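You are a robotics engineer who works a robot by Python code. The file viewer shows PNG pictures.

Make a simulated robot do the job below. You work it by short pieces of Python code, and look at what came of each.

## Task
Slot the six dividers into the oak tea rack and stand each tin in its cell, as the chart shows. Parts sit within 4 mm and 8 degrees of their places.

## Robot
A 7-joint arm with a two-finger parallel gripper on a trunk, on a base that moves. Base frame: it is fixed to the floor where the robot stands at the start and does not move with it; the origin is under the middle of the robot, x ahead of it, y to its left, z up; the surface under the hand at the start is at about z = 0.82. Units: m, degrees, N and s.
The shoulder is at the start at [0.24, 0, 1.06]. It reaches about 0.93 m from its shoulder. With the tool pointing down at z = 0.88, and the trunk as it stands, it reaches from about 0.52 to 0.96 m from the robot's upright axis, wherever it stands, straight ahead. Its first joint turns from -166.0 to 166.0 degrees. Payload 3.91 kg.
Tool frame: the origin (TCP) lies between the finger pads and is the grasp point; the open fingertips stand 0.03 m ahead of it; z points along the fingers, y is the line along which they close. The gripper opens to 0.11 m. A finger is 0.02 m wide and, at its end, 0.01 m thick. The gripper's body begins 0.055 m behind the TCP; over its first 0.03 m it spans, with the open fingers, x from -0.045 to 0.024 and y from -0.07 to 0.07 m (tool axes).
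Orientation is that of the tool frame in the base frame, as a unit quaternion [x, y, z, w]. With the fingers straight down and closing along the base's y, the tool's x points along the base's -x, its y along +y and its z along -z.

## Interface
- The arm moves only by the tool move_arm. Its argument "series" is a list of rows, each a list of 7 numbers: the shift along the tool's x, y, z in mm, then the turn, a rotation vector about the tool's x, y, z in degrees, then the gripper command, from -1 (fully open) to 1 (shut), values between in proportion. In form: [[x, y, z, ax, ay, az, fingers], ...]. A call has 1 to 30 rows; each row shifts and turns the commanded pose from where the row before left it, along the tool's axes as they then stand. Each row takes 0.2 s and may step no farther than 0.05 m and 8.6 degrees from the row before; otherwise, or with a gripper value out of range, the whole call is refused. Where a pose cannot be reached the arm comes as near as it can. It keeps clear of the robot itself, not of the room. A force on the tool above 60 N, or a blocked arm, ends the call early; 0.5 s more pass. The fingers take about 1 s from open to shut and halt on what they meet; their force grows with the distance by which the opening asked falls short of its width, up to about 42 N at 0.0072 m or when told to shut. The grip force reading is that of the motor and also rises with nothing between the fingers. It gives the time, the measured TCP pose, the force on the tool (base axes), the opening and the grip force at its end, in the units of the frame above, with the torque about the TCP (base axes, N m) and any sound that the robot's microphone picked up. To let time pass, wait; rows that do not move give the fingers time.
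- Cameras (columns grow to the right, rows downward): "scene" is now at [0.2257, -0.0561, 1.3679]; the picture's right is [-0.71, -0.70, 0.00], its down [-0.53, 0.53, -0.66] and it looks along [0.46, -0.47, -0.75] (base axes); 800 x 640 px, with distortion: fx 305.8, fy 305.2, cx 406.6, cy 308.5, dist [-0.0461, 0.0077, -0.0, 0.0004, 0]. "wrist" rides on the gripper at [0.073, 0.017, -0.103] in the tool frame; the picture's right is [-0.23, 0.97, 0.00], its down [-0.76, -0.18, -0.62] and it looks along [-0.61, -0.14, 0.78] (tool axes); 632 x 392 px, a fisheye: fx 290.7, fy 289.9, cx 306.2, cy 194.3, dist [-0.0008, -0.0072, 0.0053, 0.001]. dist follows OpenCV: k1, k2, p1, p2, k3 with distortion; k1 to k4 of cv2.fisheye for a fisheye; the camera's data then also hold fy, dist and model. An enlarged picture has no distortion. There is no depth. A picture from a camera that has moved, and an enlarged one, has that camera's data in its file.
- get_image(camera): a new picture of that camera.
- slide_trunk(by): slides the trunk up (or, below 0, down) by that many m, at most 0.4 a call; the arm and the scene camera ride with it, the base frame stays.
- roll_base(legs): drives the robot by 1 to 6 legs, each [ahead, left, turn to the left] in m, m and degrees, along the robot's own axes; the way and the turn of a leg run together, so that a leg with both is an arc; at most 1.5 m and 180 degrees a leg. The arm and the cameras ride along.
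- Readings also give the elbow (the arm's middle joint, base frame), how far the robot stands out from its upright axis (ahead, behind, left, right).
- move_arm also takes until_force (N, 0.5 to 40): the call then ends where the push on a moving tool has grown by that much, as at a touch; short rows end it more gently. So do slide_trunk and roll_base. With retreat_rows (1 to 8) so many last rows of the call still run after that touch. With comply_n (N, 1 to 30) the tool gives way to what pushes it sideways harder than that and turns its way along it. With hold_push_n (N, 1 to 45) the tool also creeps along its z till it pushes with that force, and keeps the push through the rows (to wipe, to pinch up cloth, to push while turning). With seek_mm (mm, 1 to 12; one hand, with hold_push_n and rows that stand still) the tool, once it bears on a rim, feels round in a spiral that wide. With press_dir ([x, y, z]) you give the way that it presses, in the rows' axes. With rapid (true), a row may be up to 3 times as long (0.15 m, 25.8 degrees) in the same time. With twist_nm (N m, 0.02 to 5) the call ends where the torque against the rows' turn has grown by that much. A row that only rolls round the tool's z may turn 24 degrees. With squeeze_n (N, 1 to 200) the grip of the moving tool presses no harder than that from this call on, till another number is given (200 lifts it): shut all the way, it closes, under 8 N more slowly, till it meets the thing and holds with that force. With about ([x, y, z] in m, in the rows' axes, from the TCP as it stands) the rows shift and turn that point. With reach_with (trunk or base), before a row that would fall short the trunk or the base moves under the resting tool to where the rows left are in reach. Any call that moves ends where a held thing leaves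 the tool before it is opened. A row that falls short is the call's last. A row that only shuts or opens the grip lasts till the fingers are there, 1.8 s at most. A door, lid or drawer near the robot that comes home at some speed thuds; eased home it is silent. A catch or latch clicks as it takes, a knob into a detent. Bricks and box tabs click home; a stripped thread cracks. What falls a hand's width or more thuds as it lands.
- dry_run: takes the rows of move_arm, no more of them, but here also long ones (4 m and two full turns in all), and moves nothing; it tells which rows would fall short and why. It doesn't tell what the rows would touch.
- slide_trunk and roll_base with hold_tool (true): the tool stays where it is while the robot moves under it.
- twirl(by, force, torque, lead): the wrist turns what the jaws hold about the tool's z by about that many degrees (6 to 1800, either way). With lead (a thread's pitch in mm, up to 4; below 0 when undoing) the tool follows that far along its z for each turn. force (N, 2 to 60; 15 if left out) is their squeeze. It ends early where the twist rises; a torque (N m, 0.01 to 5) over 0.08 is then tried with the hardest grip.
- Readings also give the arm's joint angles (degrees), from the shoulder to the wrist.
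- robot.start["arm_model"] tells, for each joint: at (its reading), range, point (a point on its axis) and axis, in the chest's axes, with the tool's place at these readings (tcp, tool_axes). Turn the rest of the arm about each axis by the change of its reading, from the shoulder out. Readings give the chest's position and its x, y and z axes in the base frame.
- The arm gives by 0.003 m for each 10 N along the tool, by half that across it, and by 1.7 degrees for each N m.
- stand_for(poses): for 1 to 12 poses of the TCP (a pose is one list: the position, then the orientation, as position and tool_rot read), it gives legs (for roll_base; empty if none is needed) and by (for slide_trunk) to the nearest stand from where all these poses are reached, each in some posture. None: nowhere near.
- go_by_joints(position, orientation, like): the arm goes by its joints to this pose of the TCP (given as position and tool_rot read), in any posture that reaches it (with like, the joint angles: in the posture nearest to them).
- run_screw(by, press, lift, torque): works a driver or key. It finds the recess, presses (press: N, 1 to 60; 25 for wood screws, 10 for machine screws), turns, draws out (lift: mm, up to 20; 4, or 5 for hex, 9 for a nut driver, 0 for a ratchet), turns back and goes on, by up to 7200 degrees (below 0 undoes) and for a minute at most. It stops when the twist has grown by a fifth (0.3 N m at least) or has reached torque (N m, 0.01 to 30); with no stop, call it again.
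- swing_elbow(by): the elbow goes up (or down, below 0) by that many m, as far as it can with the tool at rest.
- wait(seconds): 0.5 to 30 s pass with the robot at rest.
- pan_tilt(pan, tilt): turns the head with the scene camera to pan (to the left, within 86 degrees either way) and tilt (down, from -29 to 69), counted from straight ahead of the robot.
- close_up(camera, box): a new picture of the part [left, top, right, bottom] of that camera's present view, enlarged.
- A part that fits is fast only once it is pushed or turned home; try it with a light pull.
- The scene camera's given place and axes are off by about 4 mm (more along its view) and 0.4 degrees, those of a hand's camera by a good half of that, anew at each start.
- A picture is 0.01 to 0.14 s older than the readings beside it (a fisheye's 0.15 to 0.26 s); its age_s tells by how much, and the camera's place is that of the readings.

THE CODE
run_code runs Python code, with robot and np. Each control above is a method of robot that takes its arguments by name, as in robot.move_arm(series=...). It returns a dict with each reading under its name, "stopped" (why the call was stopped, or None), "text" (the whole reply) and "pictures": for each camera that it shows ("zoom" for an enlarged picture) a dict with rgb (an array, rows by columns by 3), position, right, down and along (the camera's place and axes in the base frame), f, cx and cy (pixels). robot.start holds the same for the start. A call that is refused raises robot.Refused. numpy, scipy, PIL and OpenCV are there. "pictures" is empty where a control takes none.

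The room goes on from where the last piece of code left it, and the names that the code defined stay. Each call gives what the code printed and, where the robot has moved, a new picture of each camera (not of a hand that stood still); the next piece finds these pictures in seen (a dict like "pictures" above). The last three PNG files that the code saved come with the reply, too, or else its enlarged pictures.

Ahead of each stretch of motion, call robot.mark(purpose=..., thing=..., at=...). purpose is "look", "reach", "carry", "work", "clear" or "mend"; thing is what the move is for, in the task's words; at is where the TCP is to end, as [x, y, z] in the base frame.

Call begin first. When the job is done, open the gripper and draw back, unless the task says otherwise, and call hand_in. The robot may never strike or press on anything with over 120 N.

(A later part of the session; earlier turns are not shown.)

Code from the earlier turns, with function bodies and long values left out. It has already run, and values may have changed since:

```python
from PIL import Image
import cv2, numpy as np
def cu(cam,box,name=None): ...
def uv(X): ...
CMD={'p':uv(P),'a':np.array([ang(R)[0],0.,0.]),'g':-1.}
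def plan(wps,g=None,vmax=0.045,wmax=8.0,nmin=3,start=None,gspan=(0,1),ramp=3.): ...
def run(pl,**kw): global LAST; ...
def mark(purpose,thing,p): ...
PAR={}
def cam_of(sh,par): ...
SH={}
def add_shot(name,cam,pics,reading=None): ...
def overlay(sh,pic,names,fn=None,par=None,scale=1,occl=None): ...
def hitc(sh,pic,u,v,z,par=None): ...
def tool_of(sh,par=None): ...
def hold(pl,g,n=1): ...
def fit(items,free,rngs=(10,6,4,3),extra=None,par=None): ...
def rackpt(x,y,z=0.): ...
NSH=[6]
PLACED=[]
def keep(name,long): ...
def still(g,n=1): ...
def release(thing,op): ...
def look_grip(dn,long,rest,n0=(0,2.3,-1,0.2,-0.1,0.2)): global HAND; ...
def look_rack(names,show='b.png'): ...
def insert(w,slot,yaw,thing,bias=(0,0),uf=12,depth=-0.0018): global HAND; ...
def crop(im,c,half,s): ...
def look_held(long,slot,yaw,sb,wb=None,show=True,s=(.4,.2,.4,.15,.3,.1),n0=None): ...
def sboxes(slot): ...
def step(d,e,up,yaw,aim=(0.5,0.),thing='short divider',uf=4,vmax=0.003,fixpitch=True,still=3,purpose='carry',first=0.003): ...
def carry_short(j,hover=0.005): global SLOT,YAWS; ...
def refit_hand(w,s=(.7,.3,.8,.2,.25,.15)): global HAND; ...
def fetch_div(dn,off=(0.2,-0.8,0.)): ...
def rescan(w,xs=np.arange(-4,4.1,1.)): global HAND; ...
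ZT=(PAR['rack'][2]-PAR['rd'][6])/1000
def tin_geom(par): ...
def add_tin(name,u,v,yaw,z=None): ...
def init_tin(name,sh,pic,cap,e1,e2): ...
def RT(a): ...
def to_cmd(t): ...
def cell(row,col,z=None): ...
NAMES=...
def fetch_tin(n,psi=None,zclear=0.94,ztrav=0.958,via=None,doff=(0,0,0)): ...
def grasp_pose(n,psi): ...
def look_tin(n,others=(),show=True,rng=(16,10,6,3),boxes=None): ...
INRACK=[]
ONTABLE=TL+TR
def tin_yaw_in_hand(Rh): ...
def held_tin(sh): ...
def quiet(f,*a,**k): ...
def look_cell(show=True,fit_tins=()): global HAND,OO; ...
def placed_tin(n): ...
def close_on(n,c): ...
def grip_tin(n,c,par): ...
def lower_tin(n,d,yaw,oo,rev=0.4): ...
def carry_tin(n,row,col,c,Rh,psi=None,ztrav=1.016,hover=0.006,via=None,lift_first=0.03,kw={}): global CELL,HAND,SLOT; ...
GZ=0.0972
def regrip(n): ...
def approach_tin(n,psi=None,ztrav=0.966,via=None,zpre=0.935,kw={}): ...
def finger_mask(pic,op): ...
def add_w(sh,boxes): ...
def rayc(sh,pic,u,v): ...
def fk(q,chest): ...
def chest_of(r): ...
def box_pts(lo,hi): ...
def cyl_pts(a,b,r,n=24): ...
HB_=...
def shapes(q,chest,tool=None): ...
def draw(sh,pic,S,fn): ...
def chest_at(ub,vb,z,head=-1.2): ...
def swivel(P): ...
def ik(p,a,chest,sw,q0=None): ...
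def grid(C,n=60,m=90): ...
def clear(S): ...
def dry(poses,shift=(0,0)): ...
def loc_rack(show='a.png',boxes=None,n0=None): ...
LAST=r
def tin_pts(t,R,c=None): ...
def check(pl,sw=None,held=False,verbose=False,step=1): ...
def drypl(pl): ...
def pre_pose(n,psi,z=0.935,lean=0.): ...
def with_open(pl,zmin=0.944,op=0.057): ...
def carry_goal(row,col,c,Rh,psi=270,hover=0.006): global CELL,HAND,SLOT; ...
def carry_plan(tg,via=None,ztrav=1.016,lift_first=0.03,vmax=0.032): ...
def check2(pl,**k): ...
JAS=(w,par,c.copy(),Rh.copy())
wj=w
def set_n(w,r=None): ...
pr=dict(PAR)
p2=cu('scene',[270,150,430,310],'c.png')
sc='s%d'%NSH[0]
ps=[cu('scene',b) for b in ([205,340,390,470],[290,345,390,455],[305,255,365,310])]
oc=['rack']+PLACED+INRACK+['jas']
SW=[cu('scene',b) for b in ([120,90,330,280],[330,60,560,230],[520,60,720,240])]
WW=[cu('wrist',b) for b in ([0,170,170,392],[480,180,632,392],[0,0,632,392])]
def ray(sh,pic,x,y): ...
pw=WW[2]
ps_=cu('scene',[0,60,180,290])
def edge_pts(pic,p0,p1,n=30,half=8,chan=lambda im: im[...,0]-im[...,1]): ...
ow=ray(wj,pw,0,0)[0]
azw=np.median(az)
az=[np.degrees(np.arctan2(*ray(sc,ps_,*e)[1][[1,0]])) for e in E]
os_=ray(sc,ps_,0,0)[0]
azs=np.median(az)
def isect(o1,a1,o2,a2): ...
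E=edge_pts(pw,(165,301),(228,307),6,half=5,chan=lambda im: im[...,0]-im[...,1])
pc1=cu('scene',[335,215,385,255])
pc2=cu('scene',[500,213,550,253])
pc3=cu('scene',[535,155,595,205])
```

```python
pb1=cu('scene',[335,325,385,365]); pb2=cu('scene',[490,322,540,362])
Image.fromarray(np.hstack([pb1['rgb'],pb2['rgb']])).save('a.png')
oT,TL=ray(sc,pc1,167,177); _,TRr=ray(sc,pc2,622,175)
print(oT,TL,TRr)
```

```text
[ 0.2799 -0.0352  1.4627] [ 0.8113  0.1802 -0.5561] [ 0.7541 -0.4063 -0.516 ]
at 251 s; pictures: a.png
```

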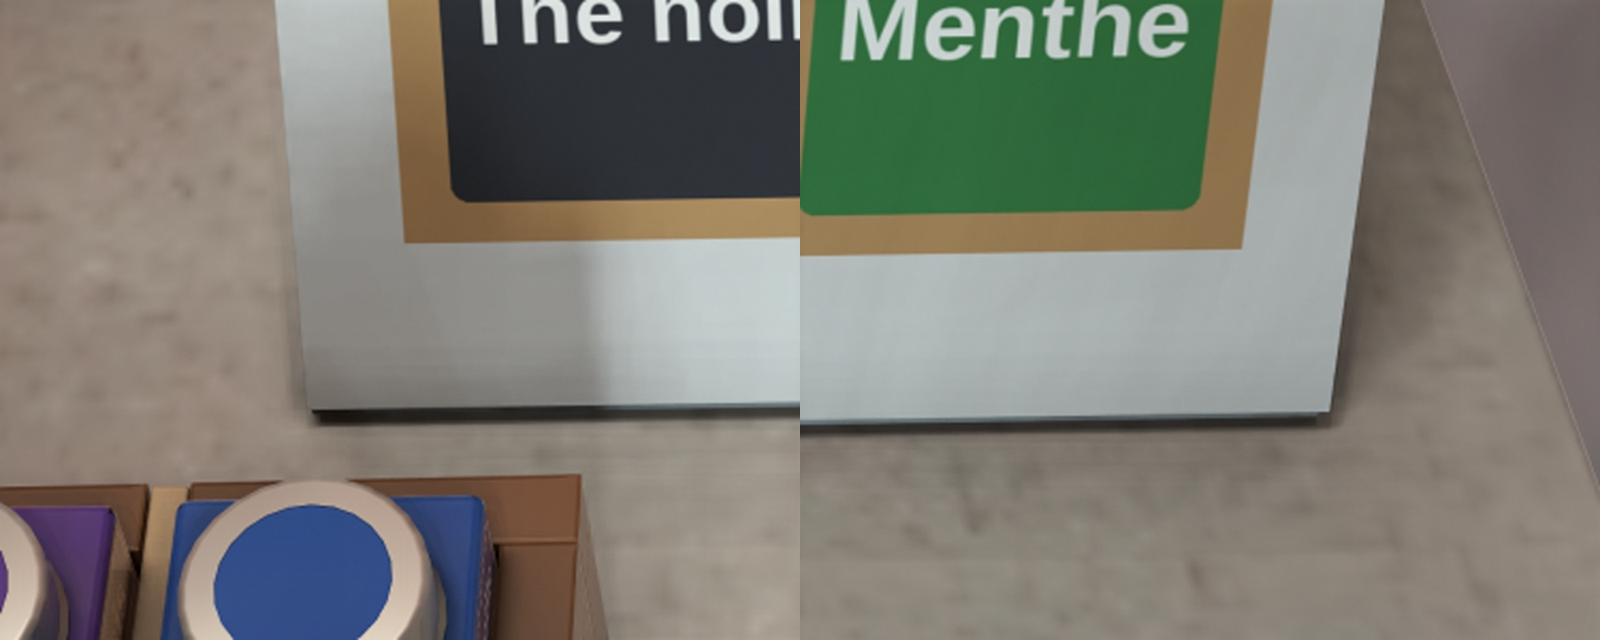

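```python
for zb in (0.003,0.008):
    BL=hitc(sc,pb1,312,410,ZT+zb); BR=hitc(sc,pb2,530,411,ZT+zb)
    s=np.linalg.lstsq(np.c_[TRr,-TL],BR-BL,rcond=None)[0]; print(BL,BR,oT+s[1]*TL,oT+s[0]*TRr)
ch=chest_of(LAST)
for n,psis in [('red',[180,190,270]),('cam2',[262,270,278]),('cit',[262,270,278]),('noir2',[270])]:
    for psi in psis:
        for sw in (5,25,45):
            o_=[]
            for z in [0.913,0.94,0.98]:
                p=np.r_[PAR[n][:2]/1000,z]; q1,e=ik(p,[psi,0,0],ch,sw); o_.append(clear(shapes(q1,ch)))
                if z==0.913: qq=np.round(q1); ee=round(e,1)
            print(n,psi,sw,qq,ee,o_)
```

```text
[0.6857 0.0874 0.8186] [ 0.6855 -0.3364  0.8186] [0.8367 0.0884 1.081 ] [ 0.8369 -0.3353  1.0817]
[0.6826 0.0864 0.8236] [ 0.6823 -0.334   0.8236] [0.8324 0.0875 1.084 ] [ 0.8325 -0.333   1.0846]
red 180 5 [-33.  89.  96.  44.  87.  85. 167.] 0.0 [(6, 'block', 29), (5, 'cam', 29), (5, 'cam', 29)]
red 180 25 [-31.  96. 114.  44.  68.  78. 169.] 0.0 [(15, 'cam', 29), (5, 'cam', 29), (5, 'cam', 29)]
red 180 45 [-27. 102. 131.  45.  51.  72. 172.] 0.8 [(15, 'cam', 30), (5, 'cam', 30), (5, 'cam', 30)]
red 190 5 [-33.  89.  96.  44.  87.  85. 157.] 0.0 [(6, 'block', 25), (3, 'cam', 25), (1, 'cam', 25)]
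red 190 25 [-31.  96. 114.  44.  68.  78. 159.] 0.0 [(13, 'cam', 25), (3, 'cam', 25), (1, 'cam', 25)]
red 190 45 [-26. 102. 134.  44.  48.  71. 163.] 0.0 [(13, 'cam', 25), (3, 'cam', 25), (1, 'cam', 25)]
red 270 5 [-33.  89.  96.  44.  87.  85.  77.] 0.0 [(6, 'block', 7), (27, 'block', 7), (39, 'body', 7)]
red 270 25 [-31.  96. 114.  44.  68.  78.  79.] 0.0 [(18, 'block', 7), (39, 'body', 7), (39, 'body', 7)]
red 270 45 [-26. 102. 134.  44.  48.  71.  83.] 0.0 [(29, 'block', 7), (39, 'body', 7), (39, 'body', 7)]
cam2 262 5 [-29.  89.  96.  54.  87.  85.  72.] 0.0 [(5, 'block', 15), (24, 'body', 15), (21, 'body', 15)]
cam2 262 25 [-27.  98. 114.  54.  69.  76.  74.] 0.0 [(20, 'block', 15), (24, 'body', 15), (21, 'body', 15)]
cam2 262 45 [-22. 106. 133.  54.  50.  68.  79.] 0.0 [(31, 'block', 15), (24, 'body', 15), (21, 'body', 15)]
cam2 270 5 [-29.  89.  96.  54.  87.  85.  64.] 0.0 [(5, 'block', 19), (27, 'block', 19), (27, 'body', 19)]
cam2 270 25 [-27.  98. 114.  54.  69.  76.  66.] 0.0 [(20, 'block', 19), (27, 'body', 19), (27, 'body', 19)]
cam2 270 45 [-22. 106. 133.  54.  50.  68.  71.] 0.0 [(31, 'block', 19), (27, 'body', 19), (27, 'body', 19)]
cam2 278 5 [-29.  89.  96.  54.  87.  85.  56.] 0.0 [(5, 'block', 16), (24, 'body', 16), (22, 'rail', 16)]
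cam2 278 25 [-27.  98. 114.  54.  69.  76.  58.] 0.0 [(20, 'block', 16), (24, 'body', 16), (22, 'body', 16)]
cam2 278 45 [-22. 106. 133.  54.  50.  68.  63.] 0.0 [(31, 'block', 16), (24, 'body', 16), (22, 'rail', 16)]
cit 262 5 [-23.  89.  96.  58.  87.  85.  62.] 0.0 [(3, 'block', 31), (14, 'body', 31), (8, 'body', 31)]
cit 262 25 [-20.  99. 114.  58.  69.  75.  64.] 0.0 [(19, 'block', 31), (14, 'body', 31), (8, 'body', 31)]
cit 262 45 [-15. 107. 132.  58.  50.  67.  69.] 0.0 [(24, 'body', 31), (14, 'body', 31), (8, 'body', 31)]
cit 270 5 [-23.  89.  96.  58.  87.  85.  54.] 0.0 [(3, 'block', 34), (17, 'body', 34), (12, 'body', 34)]
cit 270 25 [-20.  99. 114.  58.  69.  75.  56.] 0.0 [(19, 'block', 34), (17, 'body', 34), (12, 'body', 34)]
cit 270 45 [-15. 107. 132.  58.  50.  67.  61.] 0.0 [(27, 'body', 34), (17, 'body', 34), (12, 'body', 34)]
cit 278 5 [-23.  89.  96.  58.  87.  85.  46.] 0.0 [(3, 'block', 31), (15, 'body', 31), (8, 'body', 31)]
cit 278 25 [-20.  99. 114.  58.  69.  75.  48.] 0.0 [(19, 'block', 31), (15, 'body', 31), (8, 'body', 31)]
cit 278 45 [-15. 107. 132.  58.  50.  67.  53.] 0.0 [(24, 'body', 31), (15, 'body', 31), (8, 'body', 31)]
noir2 270 5 [-10.  89.  96.  46.  87.  85.  53.] 0.0 [(6, 'block', 24), (24, 'body', 24), (22, 'body', 24)]
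noir2 270 25 [ -8.  96. 114.  46.  68.  77.  54.] 0.0 [(18, 'block', 24), (24, 'body', 24), (22, 'body', 24)]
noir2 270 45 [ -3. 103. 134.  46.  48.  71.  59.] 0.0 [(28, 'block', 24), (24, 'body', 24), (22, 'body', 24)]
at 251 s; pictures: none, as the robot has not moved
```

```python
w,par,c,Rh=JAS
w,par,c,Rh=grip_tin('jas',c,par); print(c*1000,tin_yaw_in_hand(Rh))
tf,tg=carry_goal(1,4,c,Rh); print(tf,tg); p=CMD['p']; a=CMD['a']
pl=hold(plan([(p[0],p[1]+0.001,p[2]+0.02),(p[0]-0.006,p[1]+0.03,0.965,a[0]+1),(0.83,0.205,1.0,206),(0.73,0.19,1.016,228),(0.64,0.13,1.018,252),(tg[0]+0.024,tg[1]+0.015,1.018,tg[3]-2),(tg[0],tg[1],tg[2]+0.031,*tg[3:]),tg],vmax=0.032,wmax=7.5,ramp=4),1.,3)
m,wl=check2(pl,held=True); drypl(pl)
```

```text
rows 7 stopped None t 254.3 
 at [0.8839 0.1484 0.9159] [200.4144  -0.1387   0.5561] err mm [-5.4282 -1.6074  5.6694] 
 F [-0.24   -0.7228  0.4   ] T [ 0.0133  0.015  -0.01  ] open 0.0369 24.5 
 q [-51.5, 86.3, 90.4, 65.9, 92.9, 87.7, 144.0] elbow [0.5264 0.2147 1.1335] chest z 1.158
  | mean force: [-0.12, 0.03, -0.08]
  | joints allow a turn about the tool's z of: [20.0, -320.0]
[-2.7028 -0.0435 98.2413] 1.4454502904153699
[  0.5478   0.0681   0.9236 268.9192   0.       0.    ] [  0.5514   0.0678   0.9721 268.9192  -0.15     0.    ]
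rows 22 min ((23, 'tin', 92), 0.5, array([0.883, 0.152, 0.916]), array([200.,   0.,   0.]), np.float64(1.7763568394002505e-12)) wall 92 ik 0.0
[23, 25, 36, 33, 30, 34, 38, 46, 47, 45, 48, 54, 64, 75, 80, 80, 80, 80, 80, 80, 80, 80]
every row is in reach
at 254 s; pictures: scene, wrist, 553_zoom.png, 554_zoom.png
```

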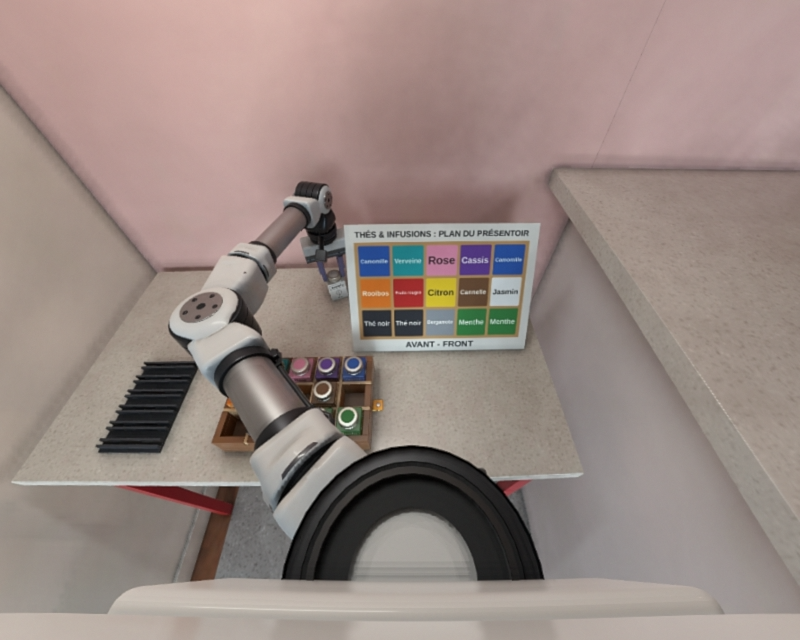

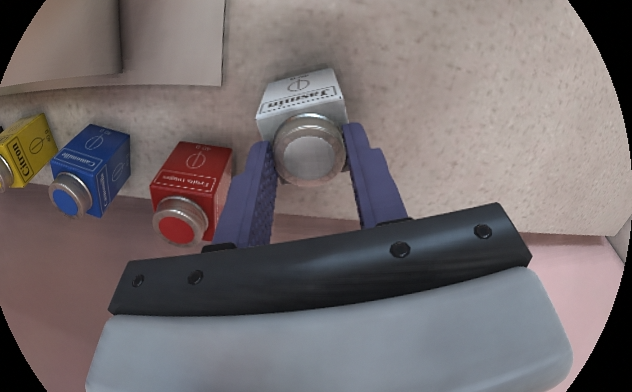

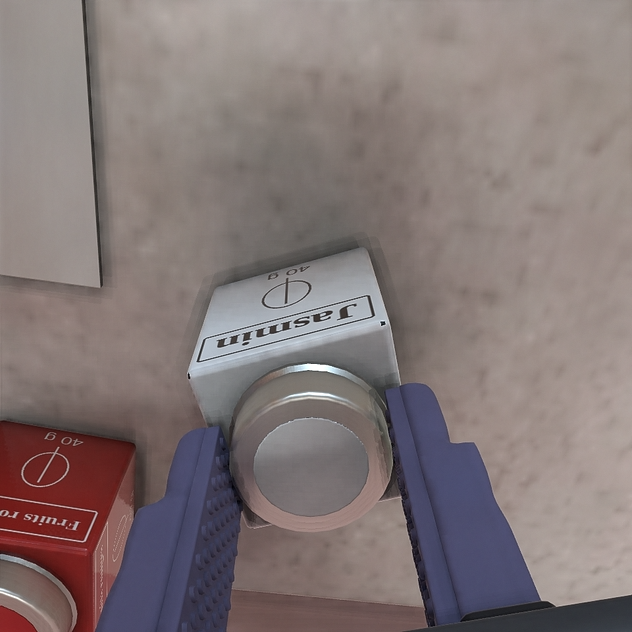

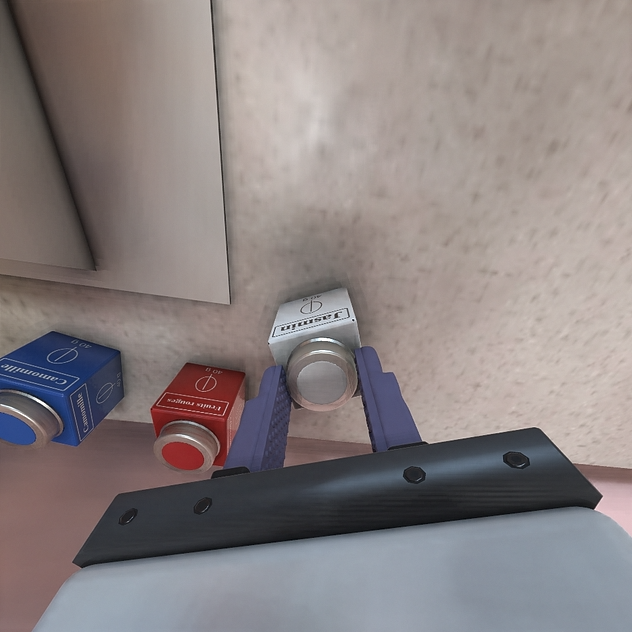

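```python
mark('carry',NAMES['jas'],tf); r=run(pl)
w,d,yaw,oo=look_cell()
```

```text
rows 22 stopped None t 258.8 
 at [0.5446 0.0697 0.9757] [268.6706   0.1864   0.1758] err mm [-6.7882  1.945   3.6364] 
 F [-0.5068  0.1821 -1.    ] T [ 0.    0.   -0.02] open 0.0369 25.1 
 q [-94.3, 89.9, 86.1, 142.6, 86.9, 92.3, 42.0] elbow [0.2856 0.3197 1.1644] chest z 1.1621
  | mean force: [0.0, 0.33, -0.84]
  | joints allow a turn about the tool's z of: [130.0, -210.0]
inliers (np.int64(699), 1022) slip [ 0.0478 -0.1343  0.0809  0.1816  0.1586 -0.0673] 
 offset from cell [-0.1674  0.9968  6.3232] yaw 0.12 tilt [0.0895 0.4614] 
 true-cmd [-4.0229  4.2071  2.4033] [ 0.0507  0.1283 -0.0481]
at 259 s; pictures: scene, wrist, a.png
```

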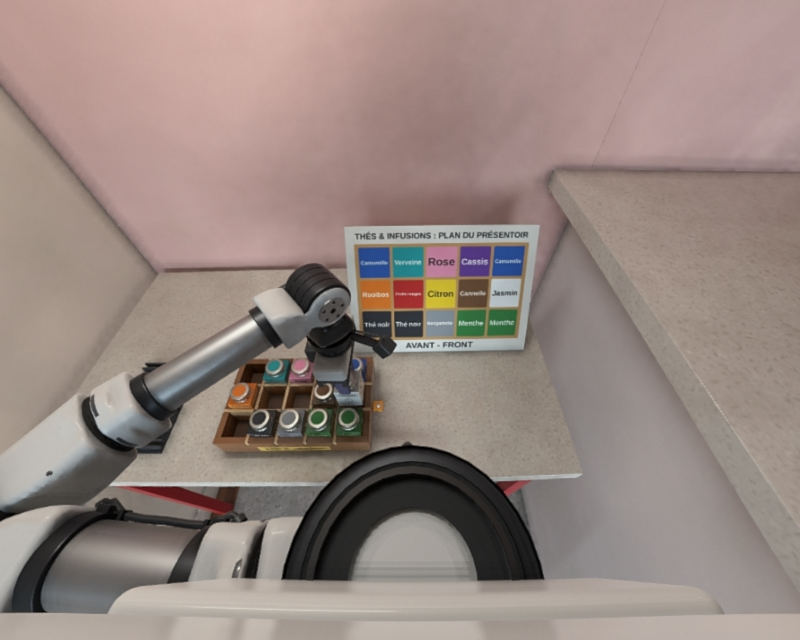

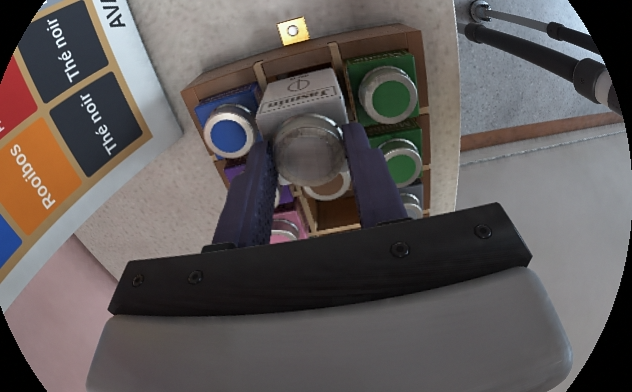

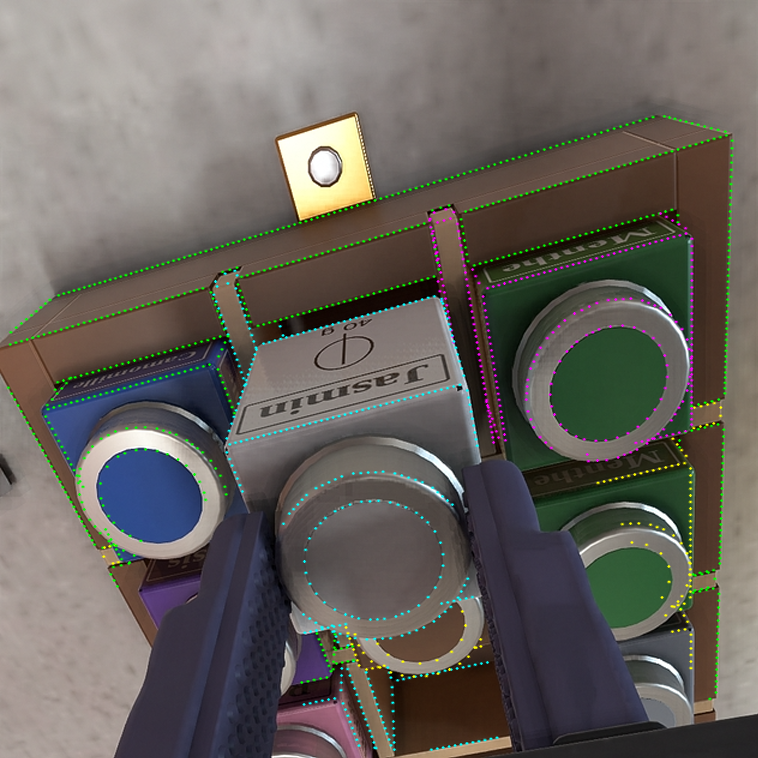

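```python
if lower_tin('jas',d,yaw,oo):
    release(NAMES['jas'],0.045); placed_tin('jas')
print(ONTABLE,INRACK)
```

```text
rows 13 stopped None t 261.6 
 at [0.5461 0.0663 0.9255] [268.6706   0.1864   0.1758] err mm [-5.411  -0.8403  4.2596] 
 F [ 0.5816 -0.2485  0.6   ] T [ 0.0124  0.0291 -0.02  ] open 0.0369 23.8 
 q [-94.2, 87.1, 95.5, 142.6, 96.1, 88.8, 41.8] elbow [0.2847 0.3181 1.1387] chest z 1.1622
  | joints allow a turn about the tool's z of: [130.0, -220.0]
short of the floor by 0.6 mm
rows 1 stopped None t 262.4 
 at [0.5461 0.0663 0.9255] [268.6706   0.1864   0.1758] err mm [-5.411  -0.8403  4.2596] 
 F [ 0.5901 -0.3897 -0.1   ] T [ 0.0224 -0.0199  0.    ] open 0.0447 0.0 
 q [-94.2, 87.1, 95.5, 142.6, 96.1, 88.8, 41.8] elbow [0.2847 0.3181 1.1387] chest z 1.1621
  | mean force: [0.04, 0.17, 0.32]
  | joints allow a turn about the tool's z of: [130.0, -220.0]
['red', 'cam2', 'cit', 'noir2'] ['men1', 'verv', 'roo', 'noir1', 'berg', 'cam1', 'rose', 'men2', 'can', 'cas', 'jas']
at 262 s; pictures: scene, wrist
```

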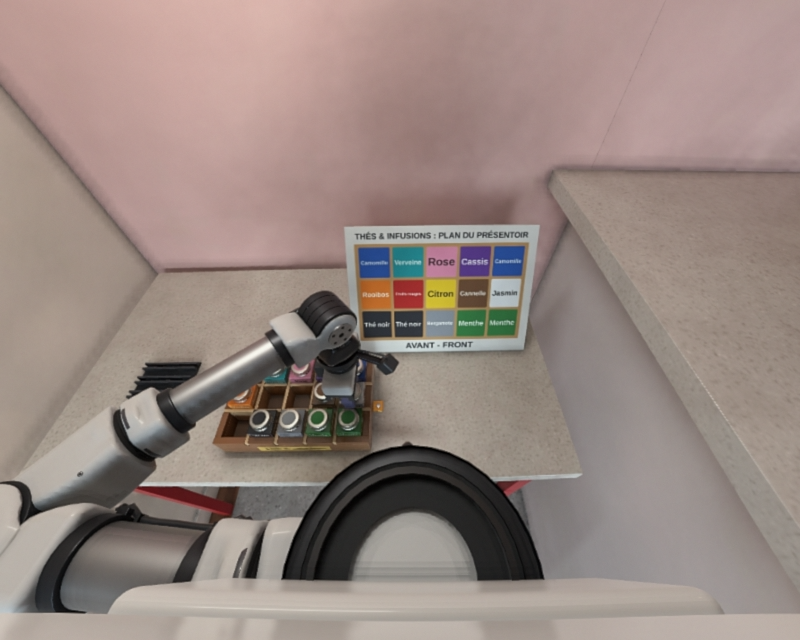

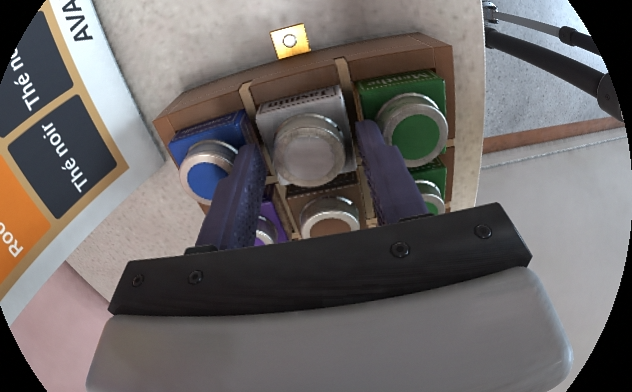

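```python
def draw_shapes(sh,pic,S,scale=1.5):
    im=cv2.resize(pic['rgb'],None,fx=scale,fy=scale,interpolation=cv2.INTER_CUBIC).copy(); o,R=cam_of(sh,PAR)
    for (k,X),col in zip(S.items(),[(0,255,0),(0,255,255),(255,0,255),(255,255,0)]*4):
        c_=(X-o)@R; q=(np.c_[c_[:,0]/c_[:,2]*pic['f']+pic['cx'],c_[:,1]/c_[:,2]*pic['f']+pic['cy']]+.5)*scale-.5
        cv2.polylines(im,[cv2.convexHull((q*16).astype(np.int32))],True,col,1,cv2.LINE_AA,4)
    return im
rj=SH[wj]['r']; S=shapes(np.array(rj['joint angles']),chest_of(rj),tool_of(wj))
Image.fromarray(draw_shapes(sc,p2,S)).save('a.png')
```

```text
at 262 s; pictures: a.png
```

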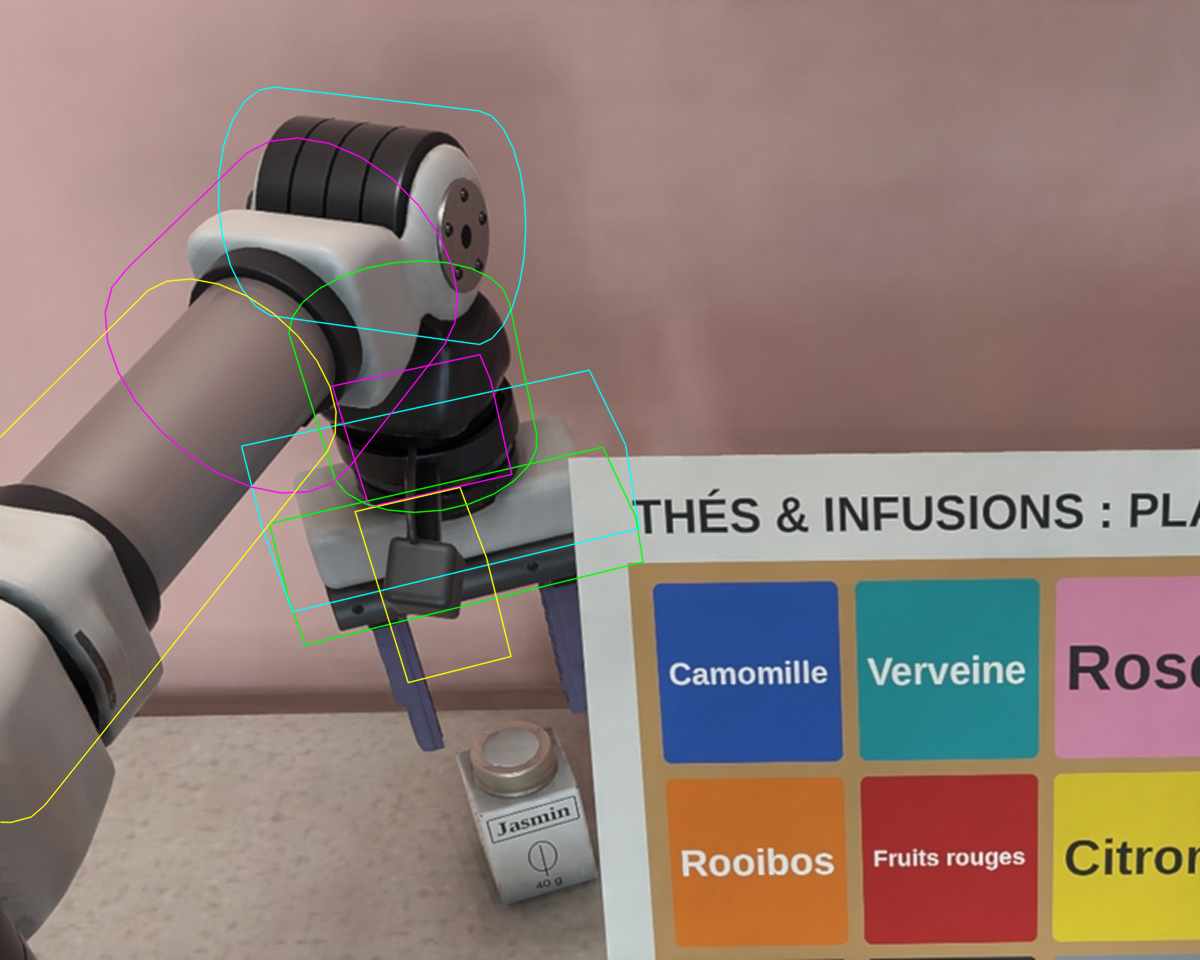

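```python
HB_['rail']=((-0.028,-0.062,-0.078),(0.024,0.062,-0.055)); HB_['body']=((-0.028,-0.062,-0.11),(0.028,0.062,-0.075))
t,tg=pre_pose('red',269.5,z=0.945); p=CMD['p']; a=CMD['a']; print(tg)
pl=with_open(plan([(p[0],p[1],0.944),(p[0]+0.03,p[1]+0.017,0.982),(0.70,0.135,1.038),(0.83,0.145,1.058),(0.925,0.112,1.04,269.5),(tg[0]-0.006,tg[1]+0.006,0.985),tg],vmax=0.036,wmax=7.5,ramp=3.5))
m,wl=check2(pl); drypl(pl)
```

```text
[  0.9567   0.0707   0.945  269.5     -0.15     0.    ]
rows 22 min ((16, 'rail', 46), 14.5, array([0.922, 0.109, 1.037]), array([269.,   0.,   0.]), np.float64(2.220446049250313e-13)) wall 15 ik 0.0
[80, 80, 80, 80, 72, 58, 41, 37, 28, 31, 33, 31, 26, 18, 26, 36, 43, 35, 29, 29, 29, 29]
every row is in reach
at 262 s; pictures: scene, wrist
```

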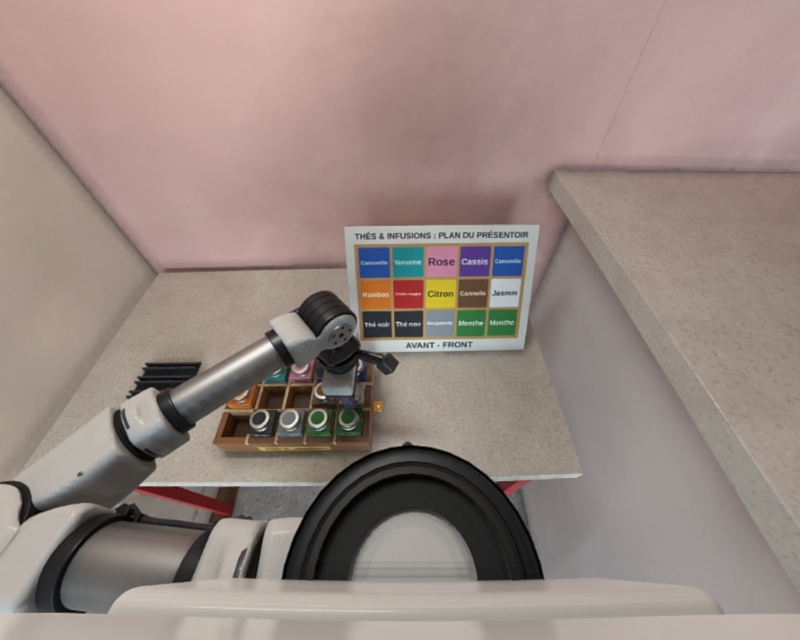

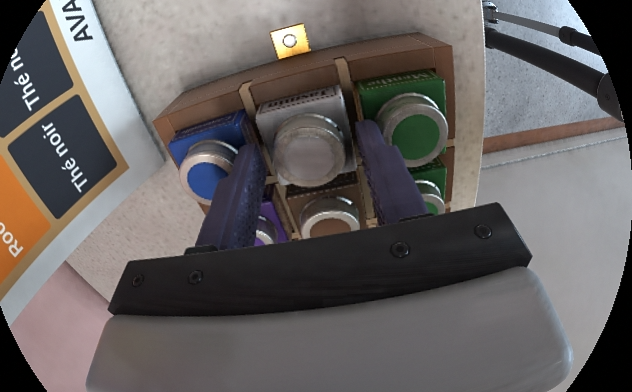

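```python
pl=with_open(plan([(p[0],p[1],0.944),(p[0]+0.03,p[1]+0.018,0.984),(0.70,0.142,1.046),(0.83,0.15,1.068),(0.925,0.12,1.056,269.5),(tg[0]-0.008,tg[1]+0.012,1.0),tg],vmax=0.034,wmax=7.5,ramp=3.8))
m,wl=check2(pl); drypl(pl)
if m>=24:
    mark('reach',NAMES['red'],t); r=run(pl); w,par,c,Rh=look_tin('red',others=['cam2'])
    P=fk(np.array(r['joint angles']),chest_of(r))[0]; print('swivel',swivel(P),P[5])
```

```text
rows 23 min ((25, 'fing', 54), 14.5, array([0.914, 0.123, 1.058]), array([269.,   0.,   0.]), np.float64(4.440892098500626e-13)) wall 15 ik 0.0
[80, 80, 80, 80, 77, 64, 49, 42, 37, 36, 41, 42, 40, 34, 28, 32, 39, 43, 35, 29, 29, 29, 29]
every row is in reach
rows 23 stopped None t 267.1 
 at [0.9512 0.0689 0.9512] [269.1804  -0.0276   0.2549] err mm [-5.5351 -1.7403  6.2   ] 
 F [-0.3572  0.0494 -0.6   ] T [ 0.0133  0.015  -0.03  ] open 0.0565 0.0 
 q [-33.9, 90.2, 91.1, 47.1, 89.2, 89.1, 76.5] elbow [0.5901 0.1229 1.1598] chest z 1.159
  | mean force: [0.06, 0.01, 0.04]
  | joints allow a turn about the tool's z of: [90.0, -250.0]
n 213 med 0.35
red seen [952.4447  73.3107 813.1991  -3.7642   0.361   -0.0565] was [953.1518  71.8092 815.4256  -3.4359] 
  in tool [ -1.8753   1.1607 133.8565] angles [-93.1294   0.2319   0.2323]
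swivel 1.0961032059462665 [0.9487 0.07   1.1559]
at 267 s; pictures: scene, wrist, a.png
```

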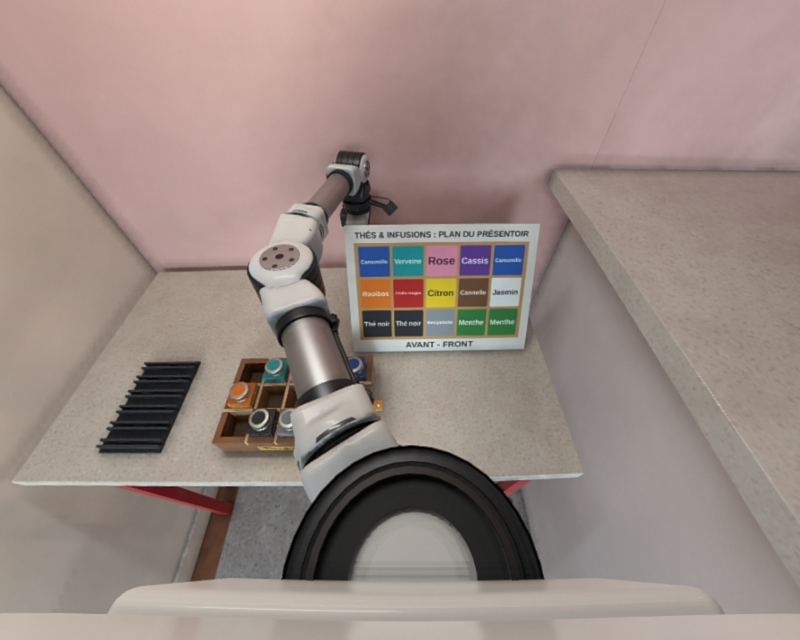

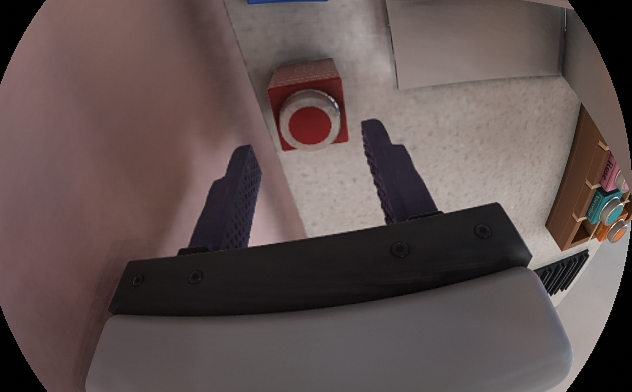

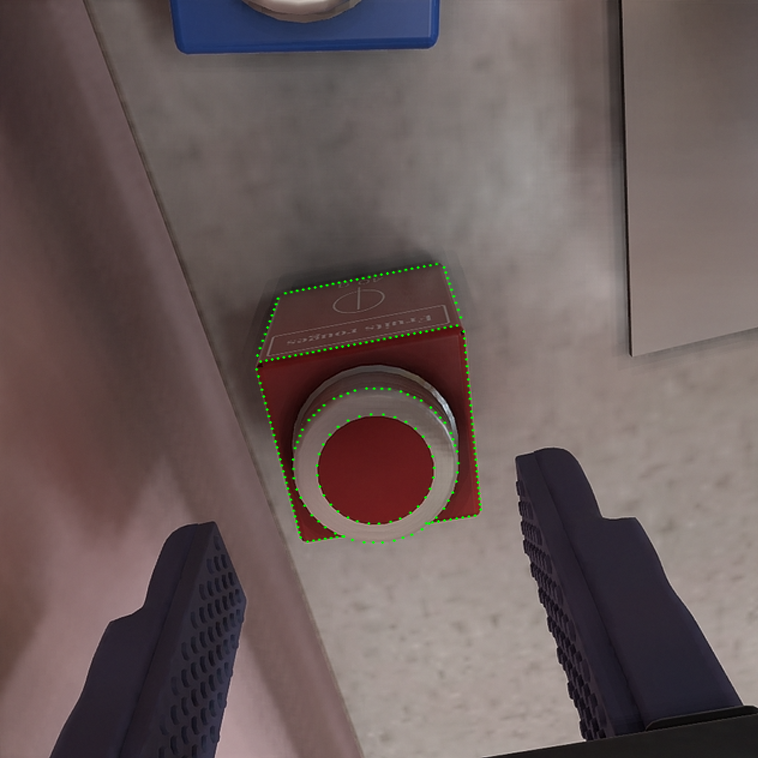

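```python
mark('reach',NAMES['red'],t)
r=robot.swing_elbow(by=0.07); LAST=r; print(r['text'])
P=fk(np.array(r['joint angles']),chest_of(r))[0]; print('swivel',swivel(P),P[5],uv(r['position']))
w,par,c,Rh=look_tin('red',others=['cam2'])
```

```text
clock: 268.4
position: [0.6825, -0.6662, 0.9513]
tool_rot: [-0.349, 0.937, -0.002, 0.001]
wrist_force: [-0.1, -0.3, 0.4]
ft_torque: [-0.02, -0.01, 0.0]
opening: 0.0565
finger_force: 0.0
joint angles: [-30.0, 103.0, 122.4, 47.1, 57.7, 76.5, 80.3]
elbow: [0.471, -0.3773, 1.2211]
trunk travel left (down, up): [-0.675, 0.008]
robot x, y, heading: [-0.0049, -0.0472, -49.3]
stands out: [0.974, 0.34, 0.34, 0.34]
chest position: [0.0839, -0.1547, 1.1577]
chest axes: [[0.6494, -0.7605, -0.0001], [0.7605, 0.6494, 0.0002], [-0.0001, -0.0002, 1.0]]
head pan, tilt: [0.1, 50.0]
swivel 34.669255098508685 [0.9507 0.0685 1.1559] [0.9513 0.0686 0.9513]
n 213 med 0.34
red seen [952.5391  72.8969 813.1982  -3.7666   0.3374  -0.059 ] was [953.1518  71.8092 815.4256  -3.4359] 
  in tool [ -1.4828   1.0541 133.857 ] angles [-93.1624   0.2168   0.2273]
at 268 s; pictures: scene, wrist, a.png
```

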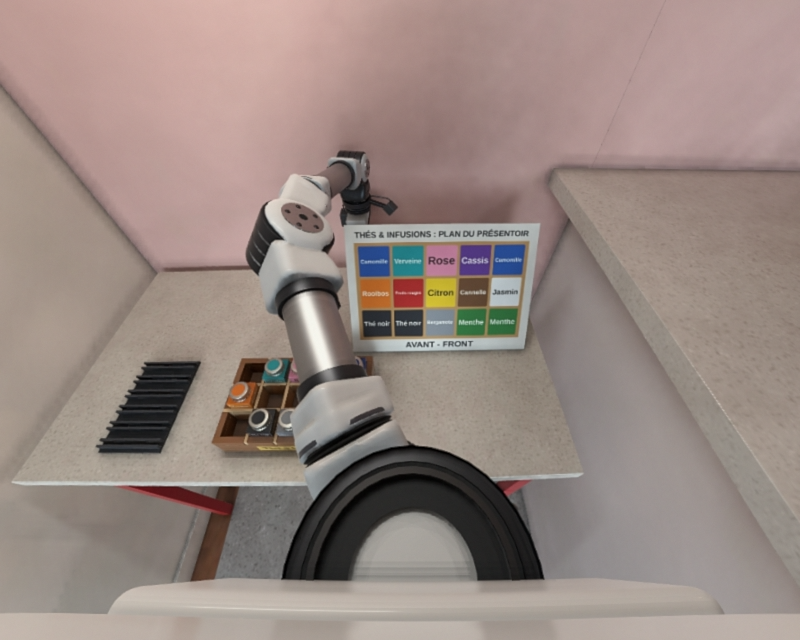

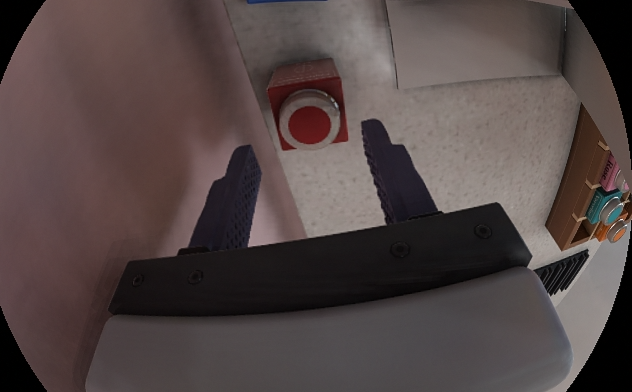

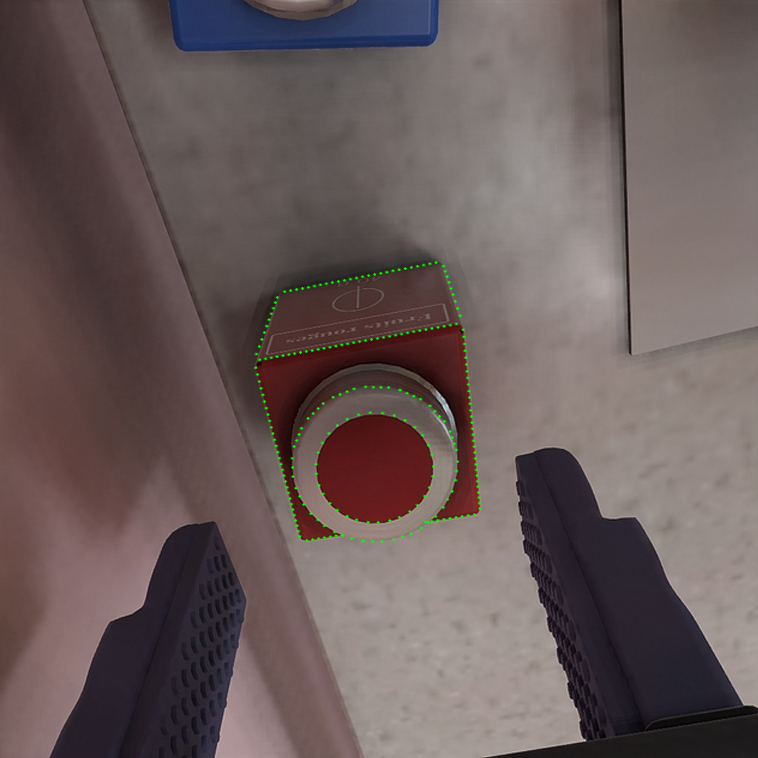

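```python
def close_on2(n,c,dz=0.0005,**kw):
    R=RT(CMD['a']); d=R@(c-np.array([-0.0008,0,GZ+dz])); p=CMD['p']; a=CMD['a']
    mark('reach',NAMES[n],p+d)
    pl=plan([np.r_[p+[d[0],d[1],d[2]*0.4],a],np.r_[p+d,a]],vmax=0.009,ramp=2)
    return run(hold(hold(pl,CMD['g'],1),1.,2),squeeze_n=25,**kw)
r=close_on2('red',c)
P=fk(np.array(r['joint angles']),chest_of(r))[0]; print('swivel',swivel(P),P[5])
PAR['red'][:2]=par['red'][:2]; PAR['red'][3]=par['red'][3]
w,par,c,Rh=look_tin('red',others=['cam2'])
```

```text
rows 9 stopped None t 271.1 
 at [0.9492 0.0705 0.9143] [269.18     0.1197   0.3224] err mm [-6.4245 -0.9429  5.455 ] 
 F [-0.0579 -0.216   0.4   ] T [0. 0. 0.] open 0.0366 24.9 
 q [-30.0, 99.9, 123.0, 46.9, 59.3, 73.9, 80.2] elbow [0.5996 0.1066 1.2014] chest z 1.1579
  | mean force: [0.05, 0.2, 0.14]
  | joints allow a turn about the tool's z of: [90.0, -260.0]
swivel 34.17182699013351 [0.9495 0.0708 1.1194]
n 183 med 0.52
red seen [952.2624  72.725  812.8128  -3.7224   0.3418   0.0031] was [952.5391  72.8969 815.4256  -3.7666] 
  in tool [-0.6112 -0.025  98.09  ] angles [-93.1666   0.2326   0.2227]
at 271 s; pictures: scene, wrist, a.png
```

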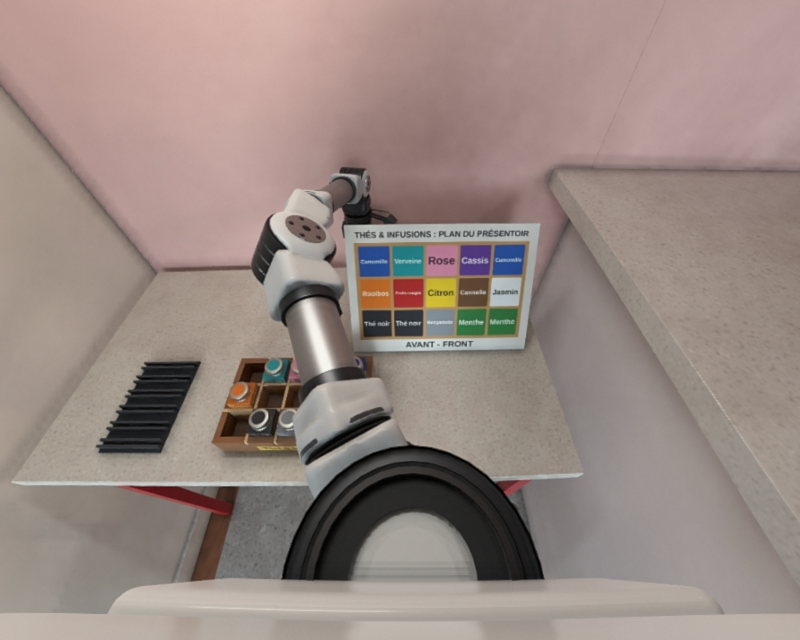

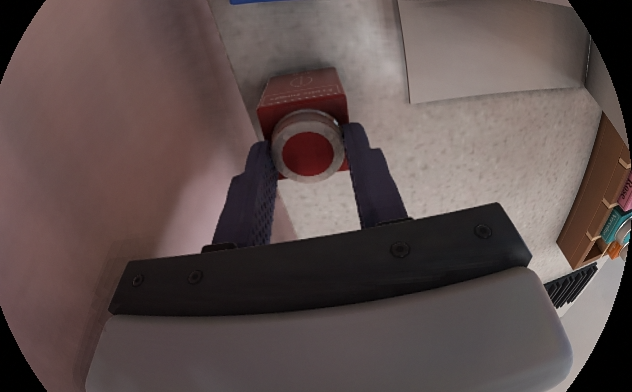

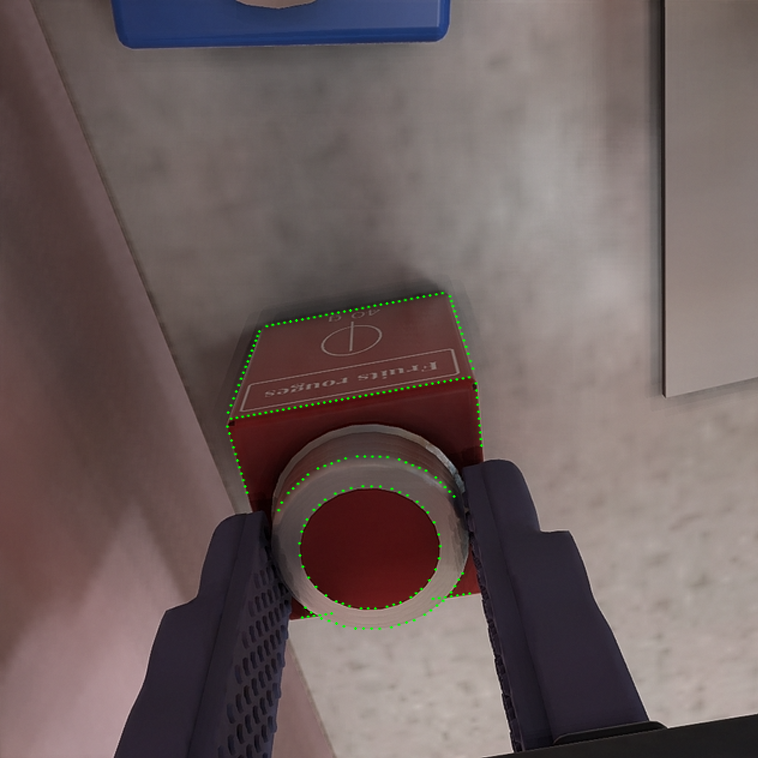

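```python
tf,tg=carry_goal(1,1,c,Rh); print(tf,tg); p=CMD['p']; a=CMD['a']
pl=hold(plan([(p[0]-0.001,p[1]+0.002,p[2]+0.022),(p[0]-0.009,p[1]+0.05,0.975),(0.92,0.19,1.005,270.5),(0.84,0.232,1.016,271.5),(0.70,0.24,1.018,272.5),(tg[0]+0.028,tg[1],1.018,tg[3]),(tg[0],tg[1],tg[2]+0.031,*tg[3:]),tg],vmax=0.033,wmax=7.5,ramp=4),1.,3)
m,wl=check2(pl,held=True); drypl(pl)
```

```text
[  0.5468   0.2376   0.9234 273.5313   0.       0.    ] [  0.5502   0.2373   0.9719 273.5313  -0.15     0.    ]
rows 24 min ((22, 'cam', 76), 7.5, array([0.892, 0.21 , 1.012]), array([271.,   0.,   0.]), np.float64(4.996003610813204e-13)) wall 16 ik 0.1
[29, 43, 41, 36, 34, 45, 27, 26, 38, 43, 47, 59, 80, 80, 80, 80, 80, 80, 80, 80, 80, 80, 80, 80]
every row is in reach
at 271 s; pictures: scene, wrist
```

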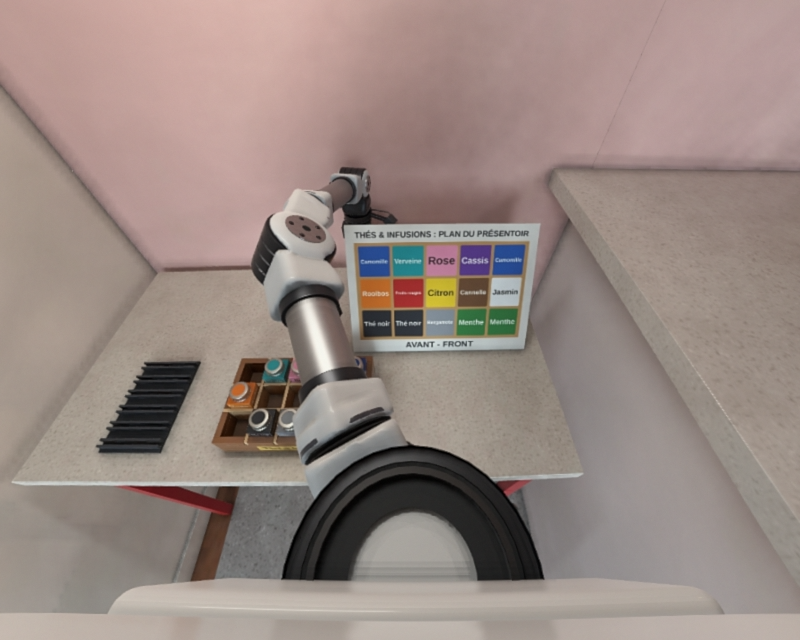

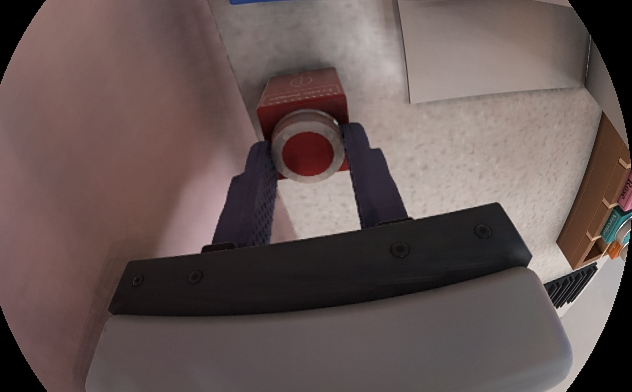

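```python
pl=hold(plan([(p[0]-0.001,p[1]+0.002,p[2]+0.022),(p[0]-0.009,p[1]+0.045,0.98),(0.922,0.185,1.018,270.5),(0.84,0.232,1.026,271.5),(0.70,0.24,1.023,272.5),(tg[0]+0.028,tg[1],1.018,tg[3]),(tg[0],tg[1],tg[2]+0.031,*tg[3:]),tg],vmax=0.033,wmax=7.5,ramp=4),1.,3)
m,wl=check2(pl,held=True); assert m>=22
mark('carry',NAMES['red'],tf); r=run(pl)
P=fk(np.array(r['joint angles']),chest_of(r))[0]; print('swivel',swivel(P))
w,d,yaw,oo=look_cell()
```

```text
rows 24 min ((25, 'block', 16), 0.5, array([0.952, 0.072, 0.915]), array([270.,   0.,   0.]), np.float64(1.249000902703301e-13)) wall 16 ik 0.1
[29, 43, 41, 36, 30, 46, 32, 33, 37, 43, 46, 61, 80, 80, 80, 80, 80, 80, 80, 80, 80, 80, 80, 80]
rows 24 stopped None t 276.0 
 at [0.5452 0.2388 0.9753] [273.353   -0.0183   0.2556] err mm [-5.0424  1.5389  3.3877] 
 F [-0.7312  0.3812 -0.7   ] T [0.0191 0.0366 0.01  ] open 0.0366 23.9 
 q [-109.4, 104.6, 94.2, 125.6, 80.4, 77.9, 70.9] elbow [0.1924 0.2993 1.2476] chest z 1.1582
  | mean force: [0.37, 0.02, -0.72]
  | joints allow a turn about the tool's z of: [100.0, -110.0]
swivel 14.890703074813569
inliers (np.int64(1341), 1773) slip [ 0.0491  0.1344  0.5991 -0.2193  0.5148  0.3231] 
 offset from cell [-0.2495  2.0802  5.1095] yaw -0.26 tilt [-0.0873  0.2927] 
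 true-cmd [-4.1355  4.9795  1.7061] [ 0.0612 -0.0491  0.1315]
at 276 s; pictures: scene, wrist, a.png
```

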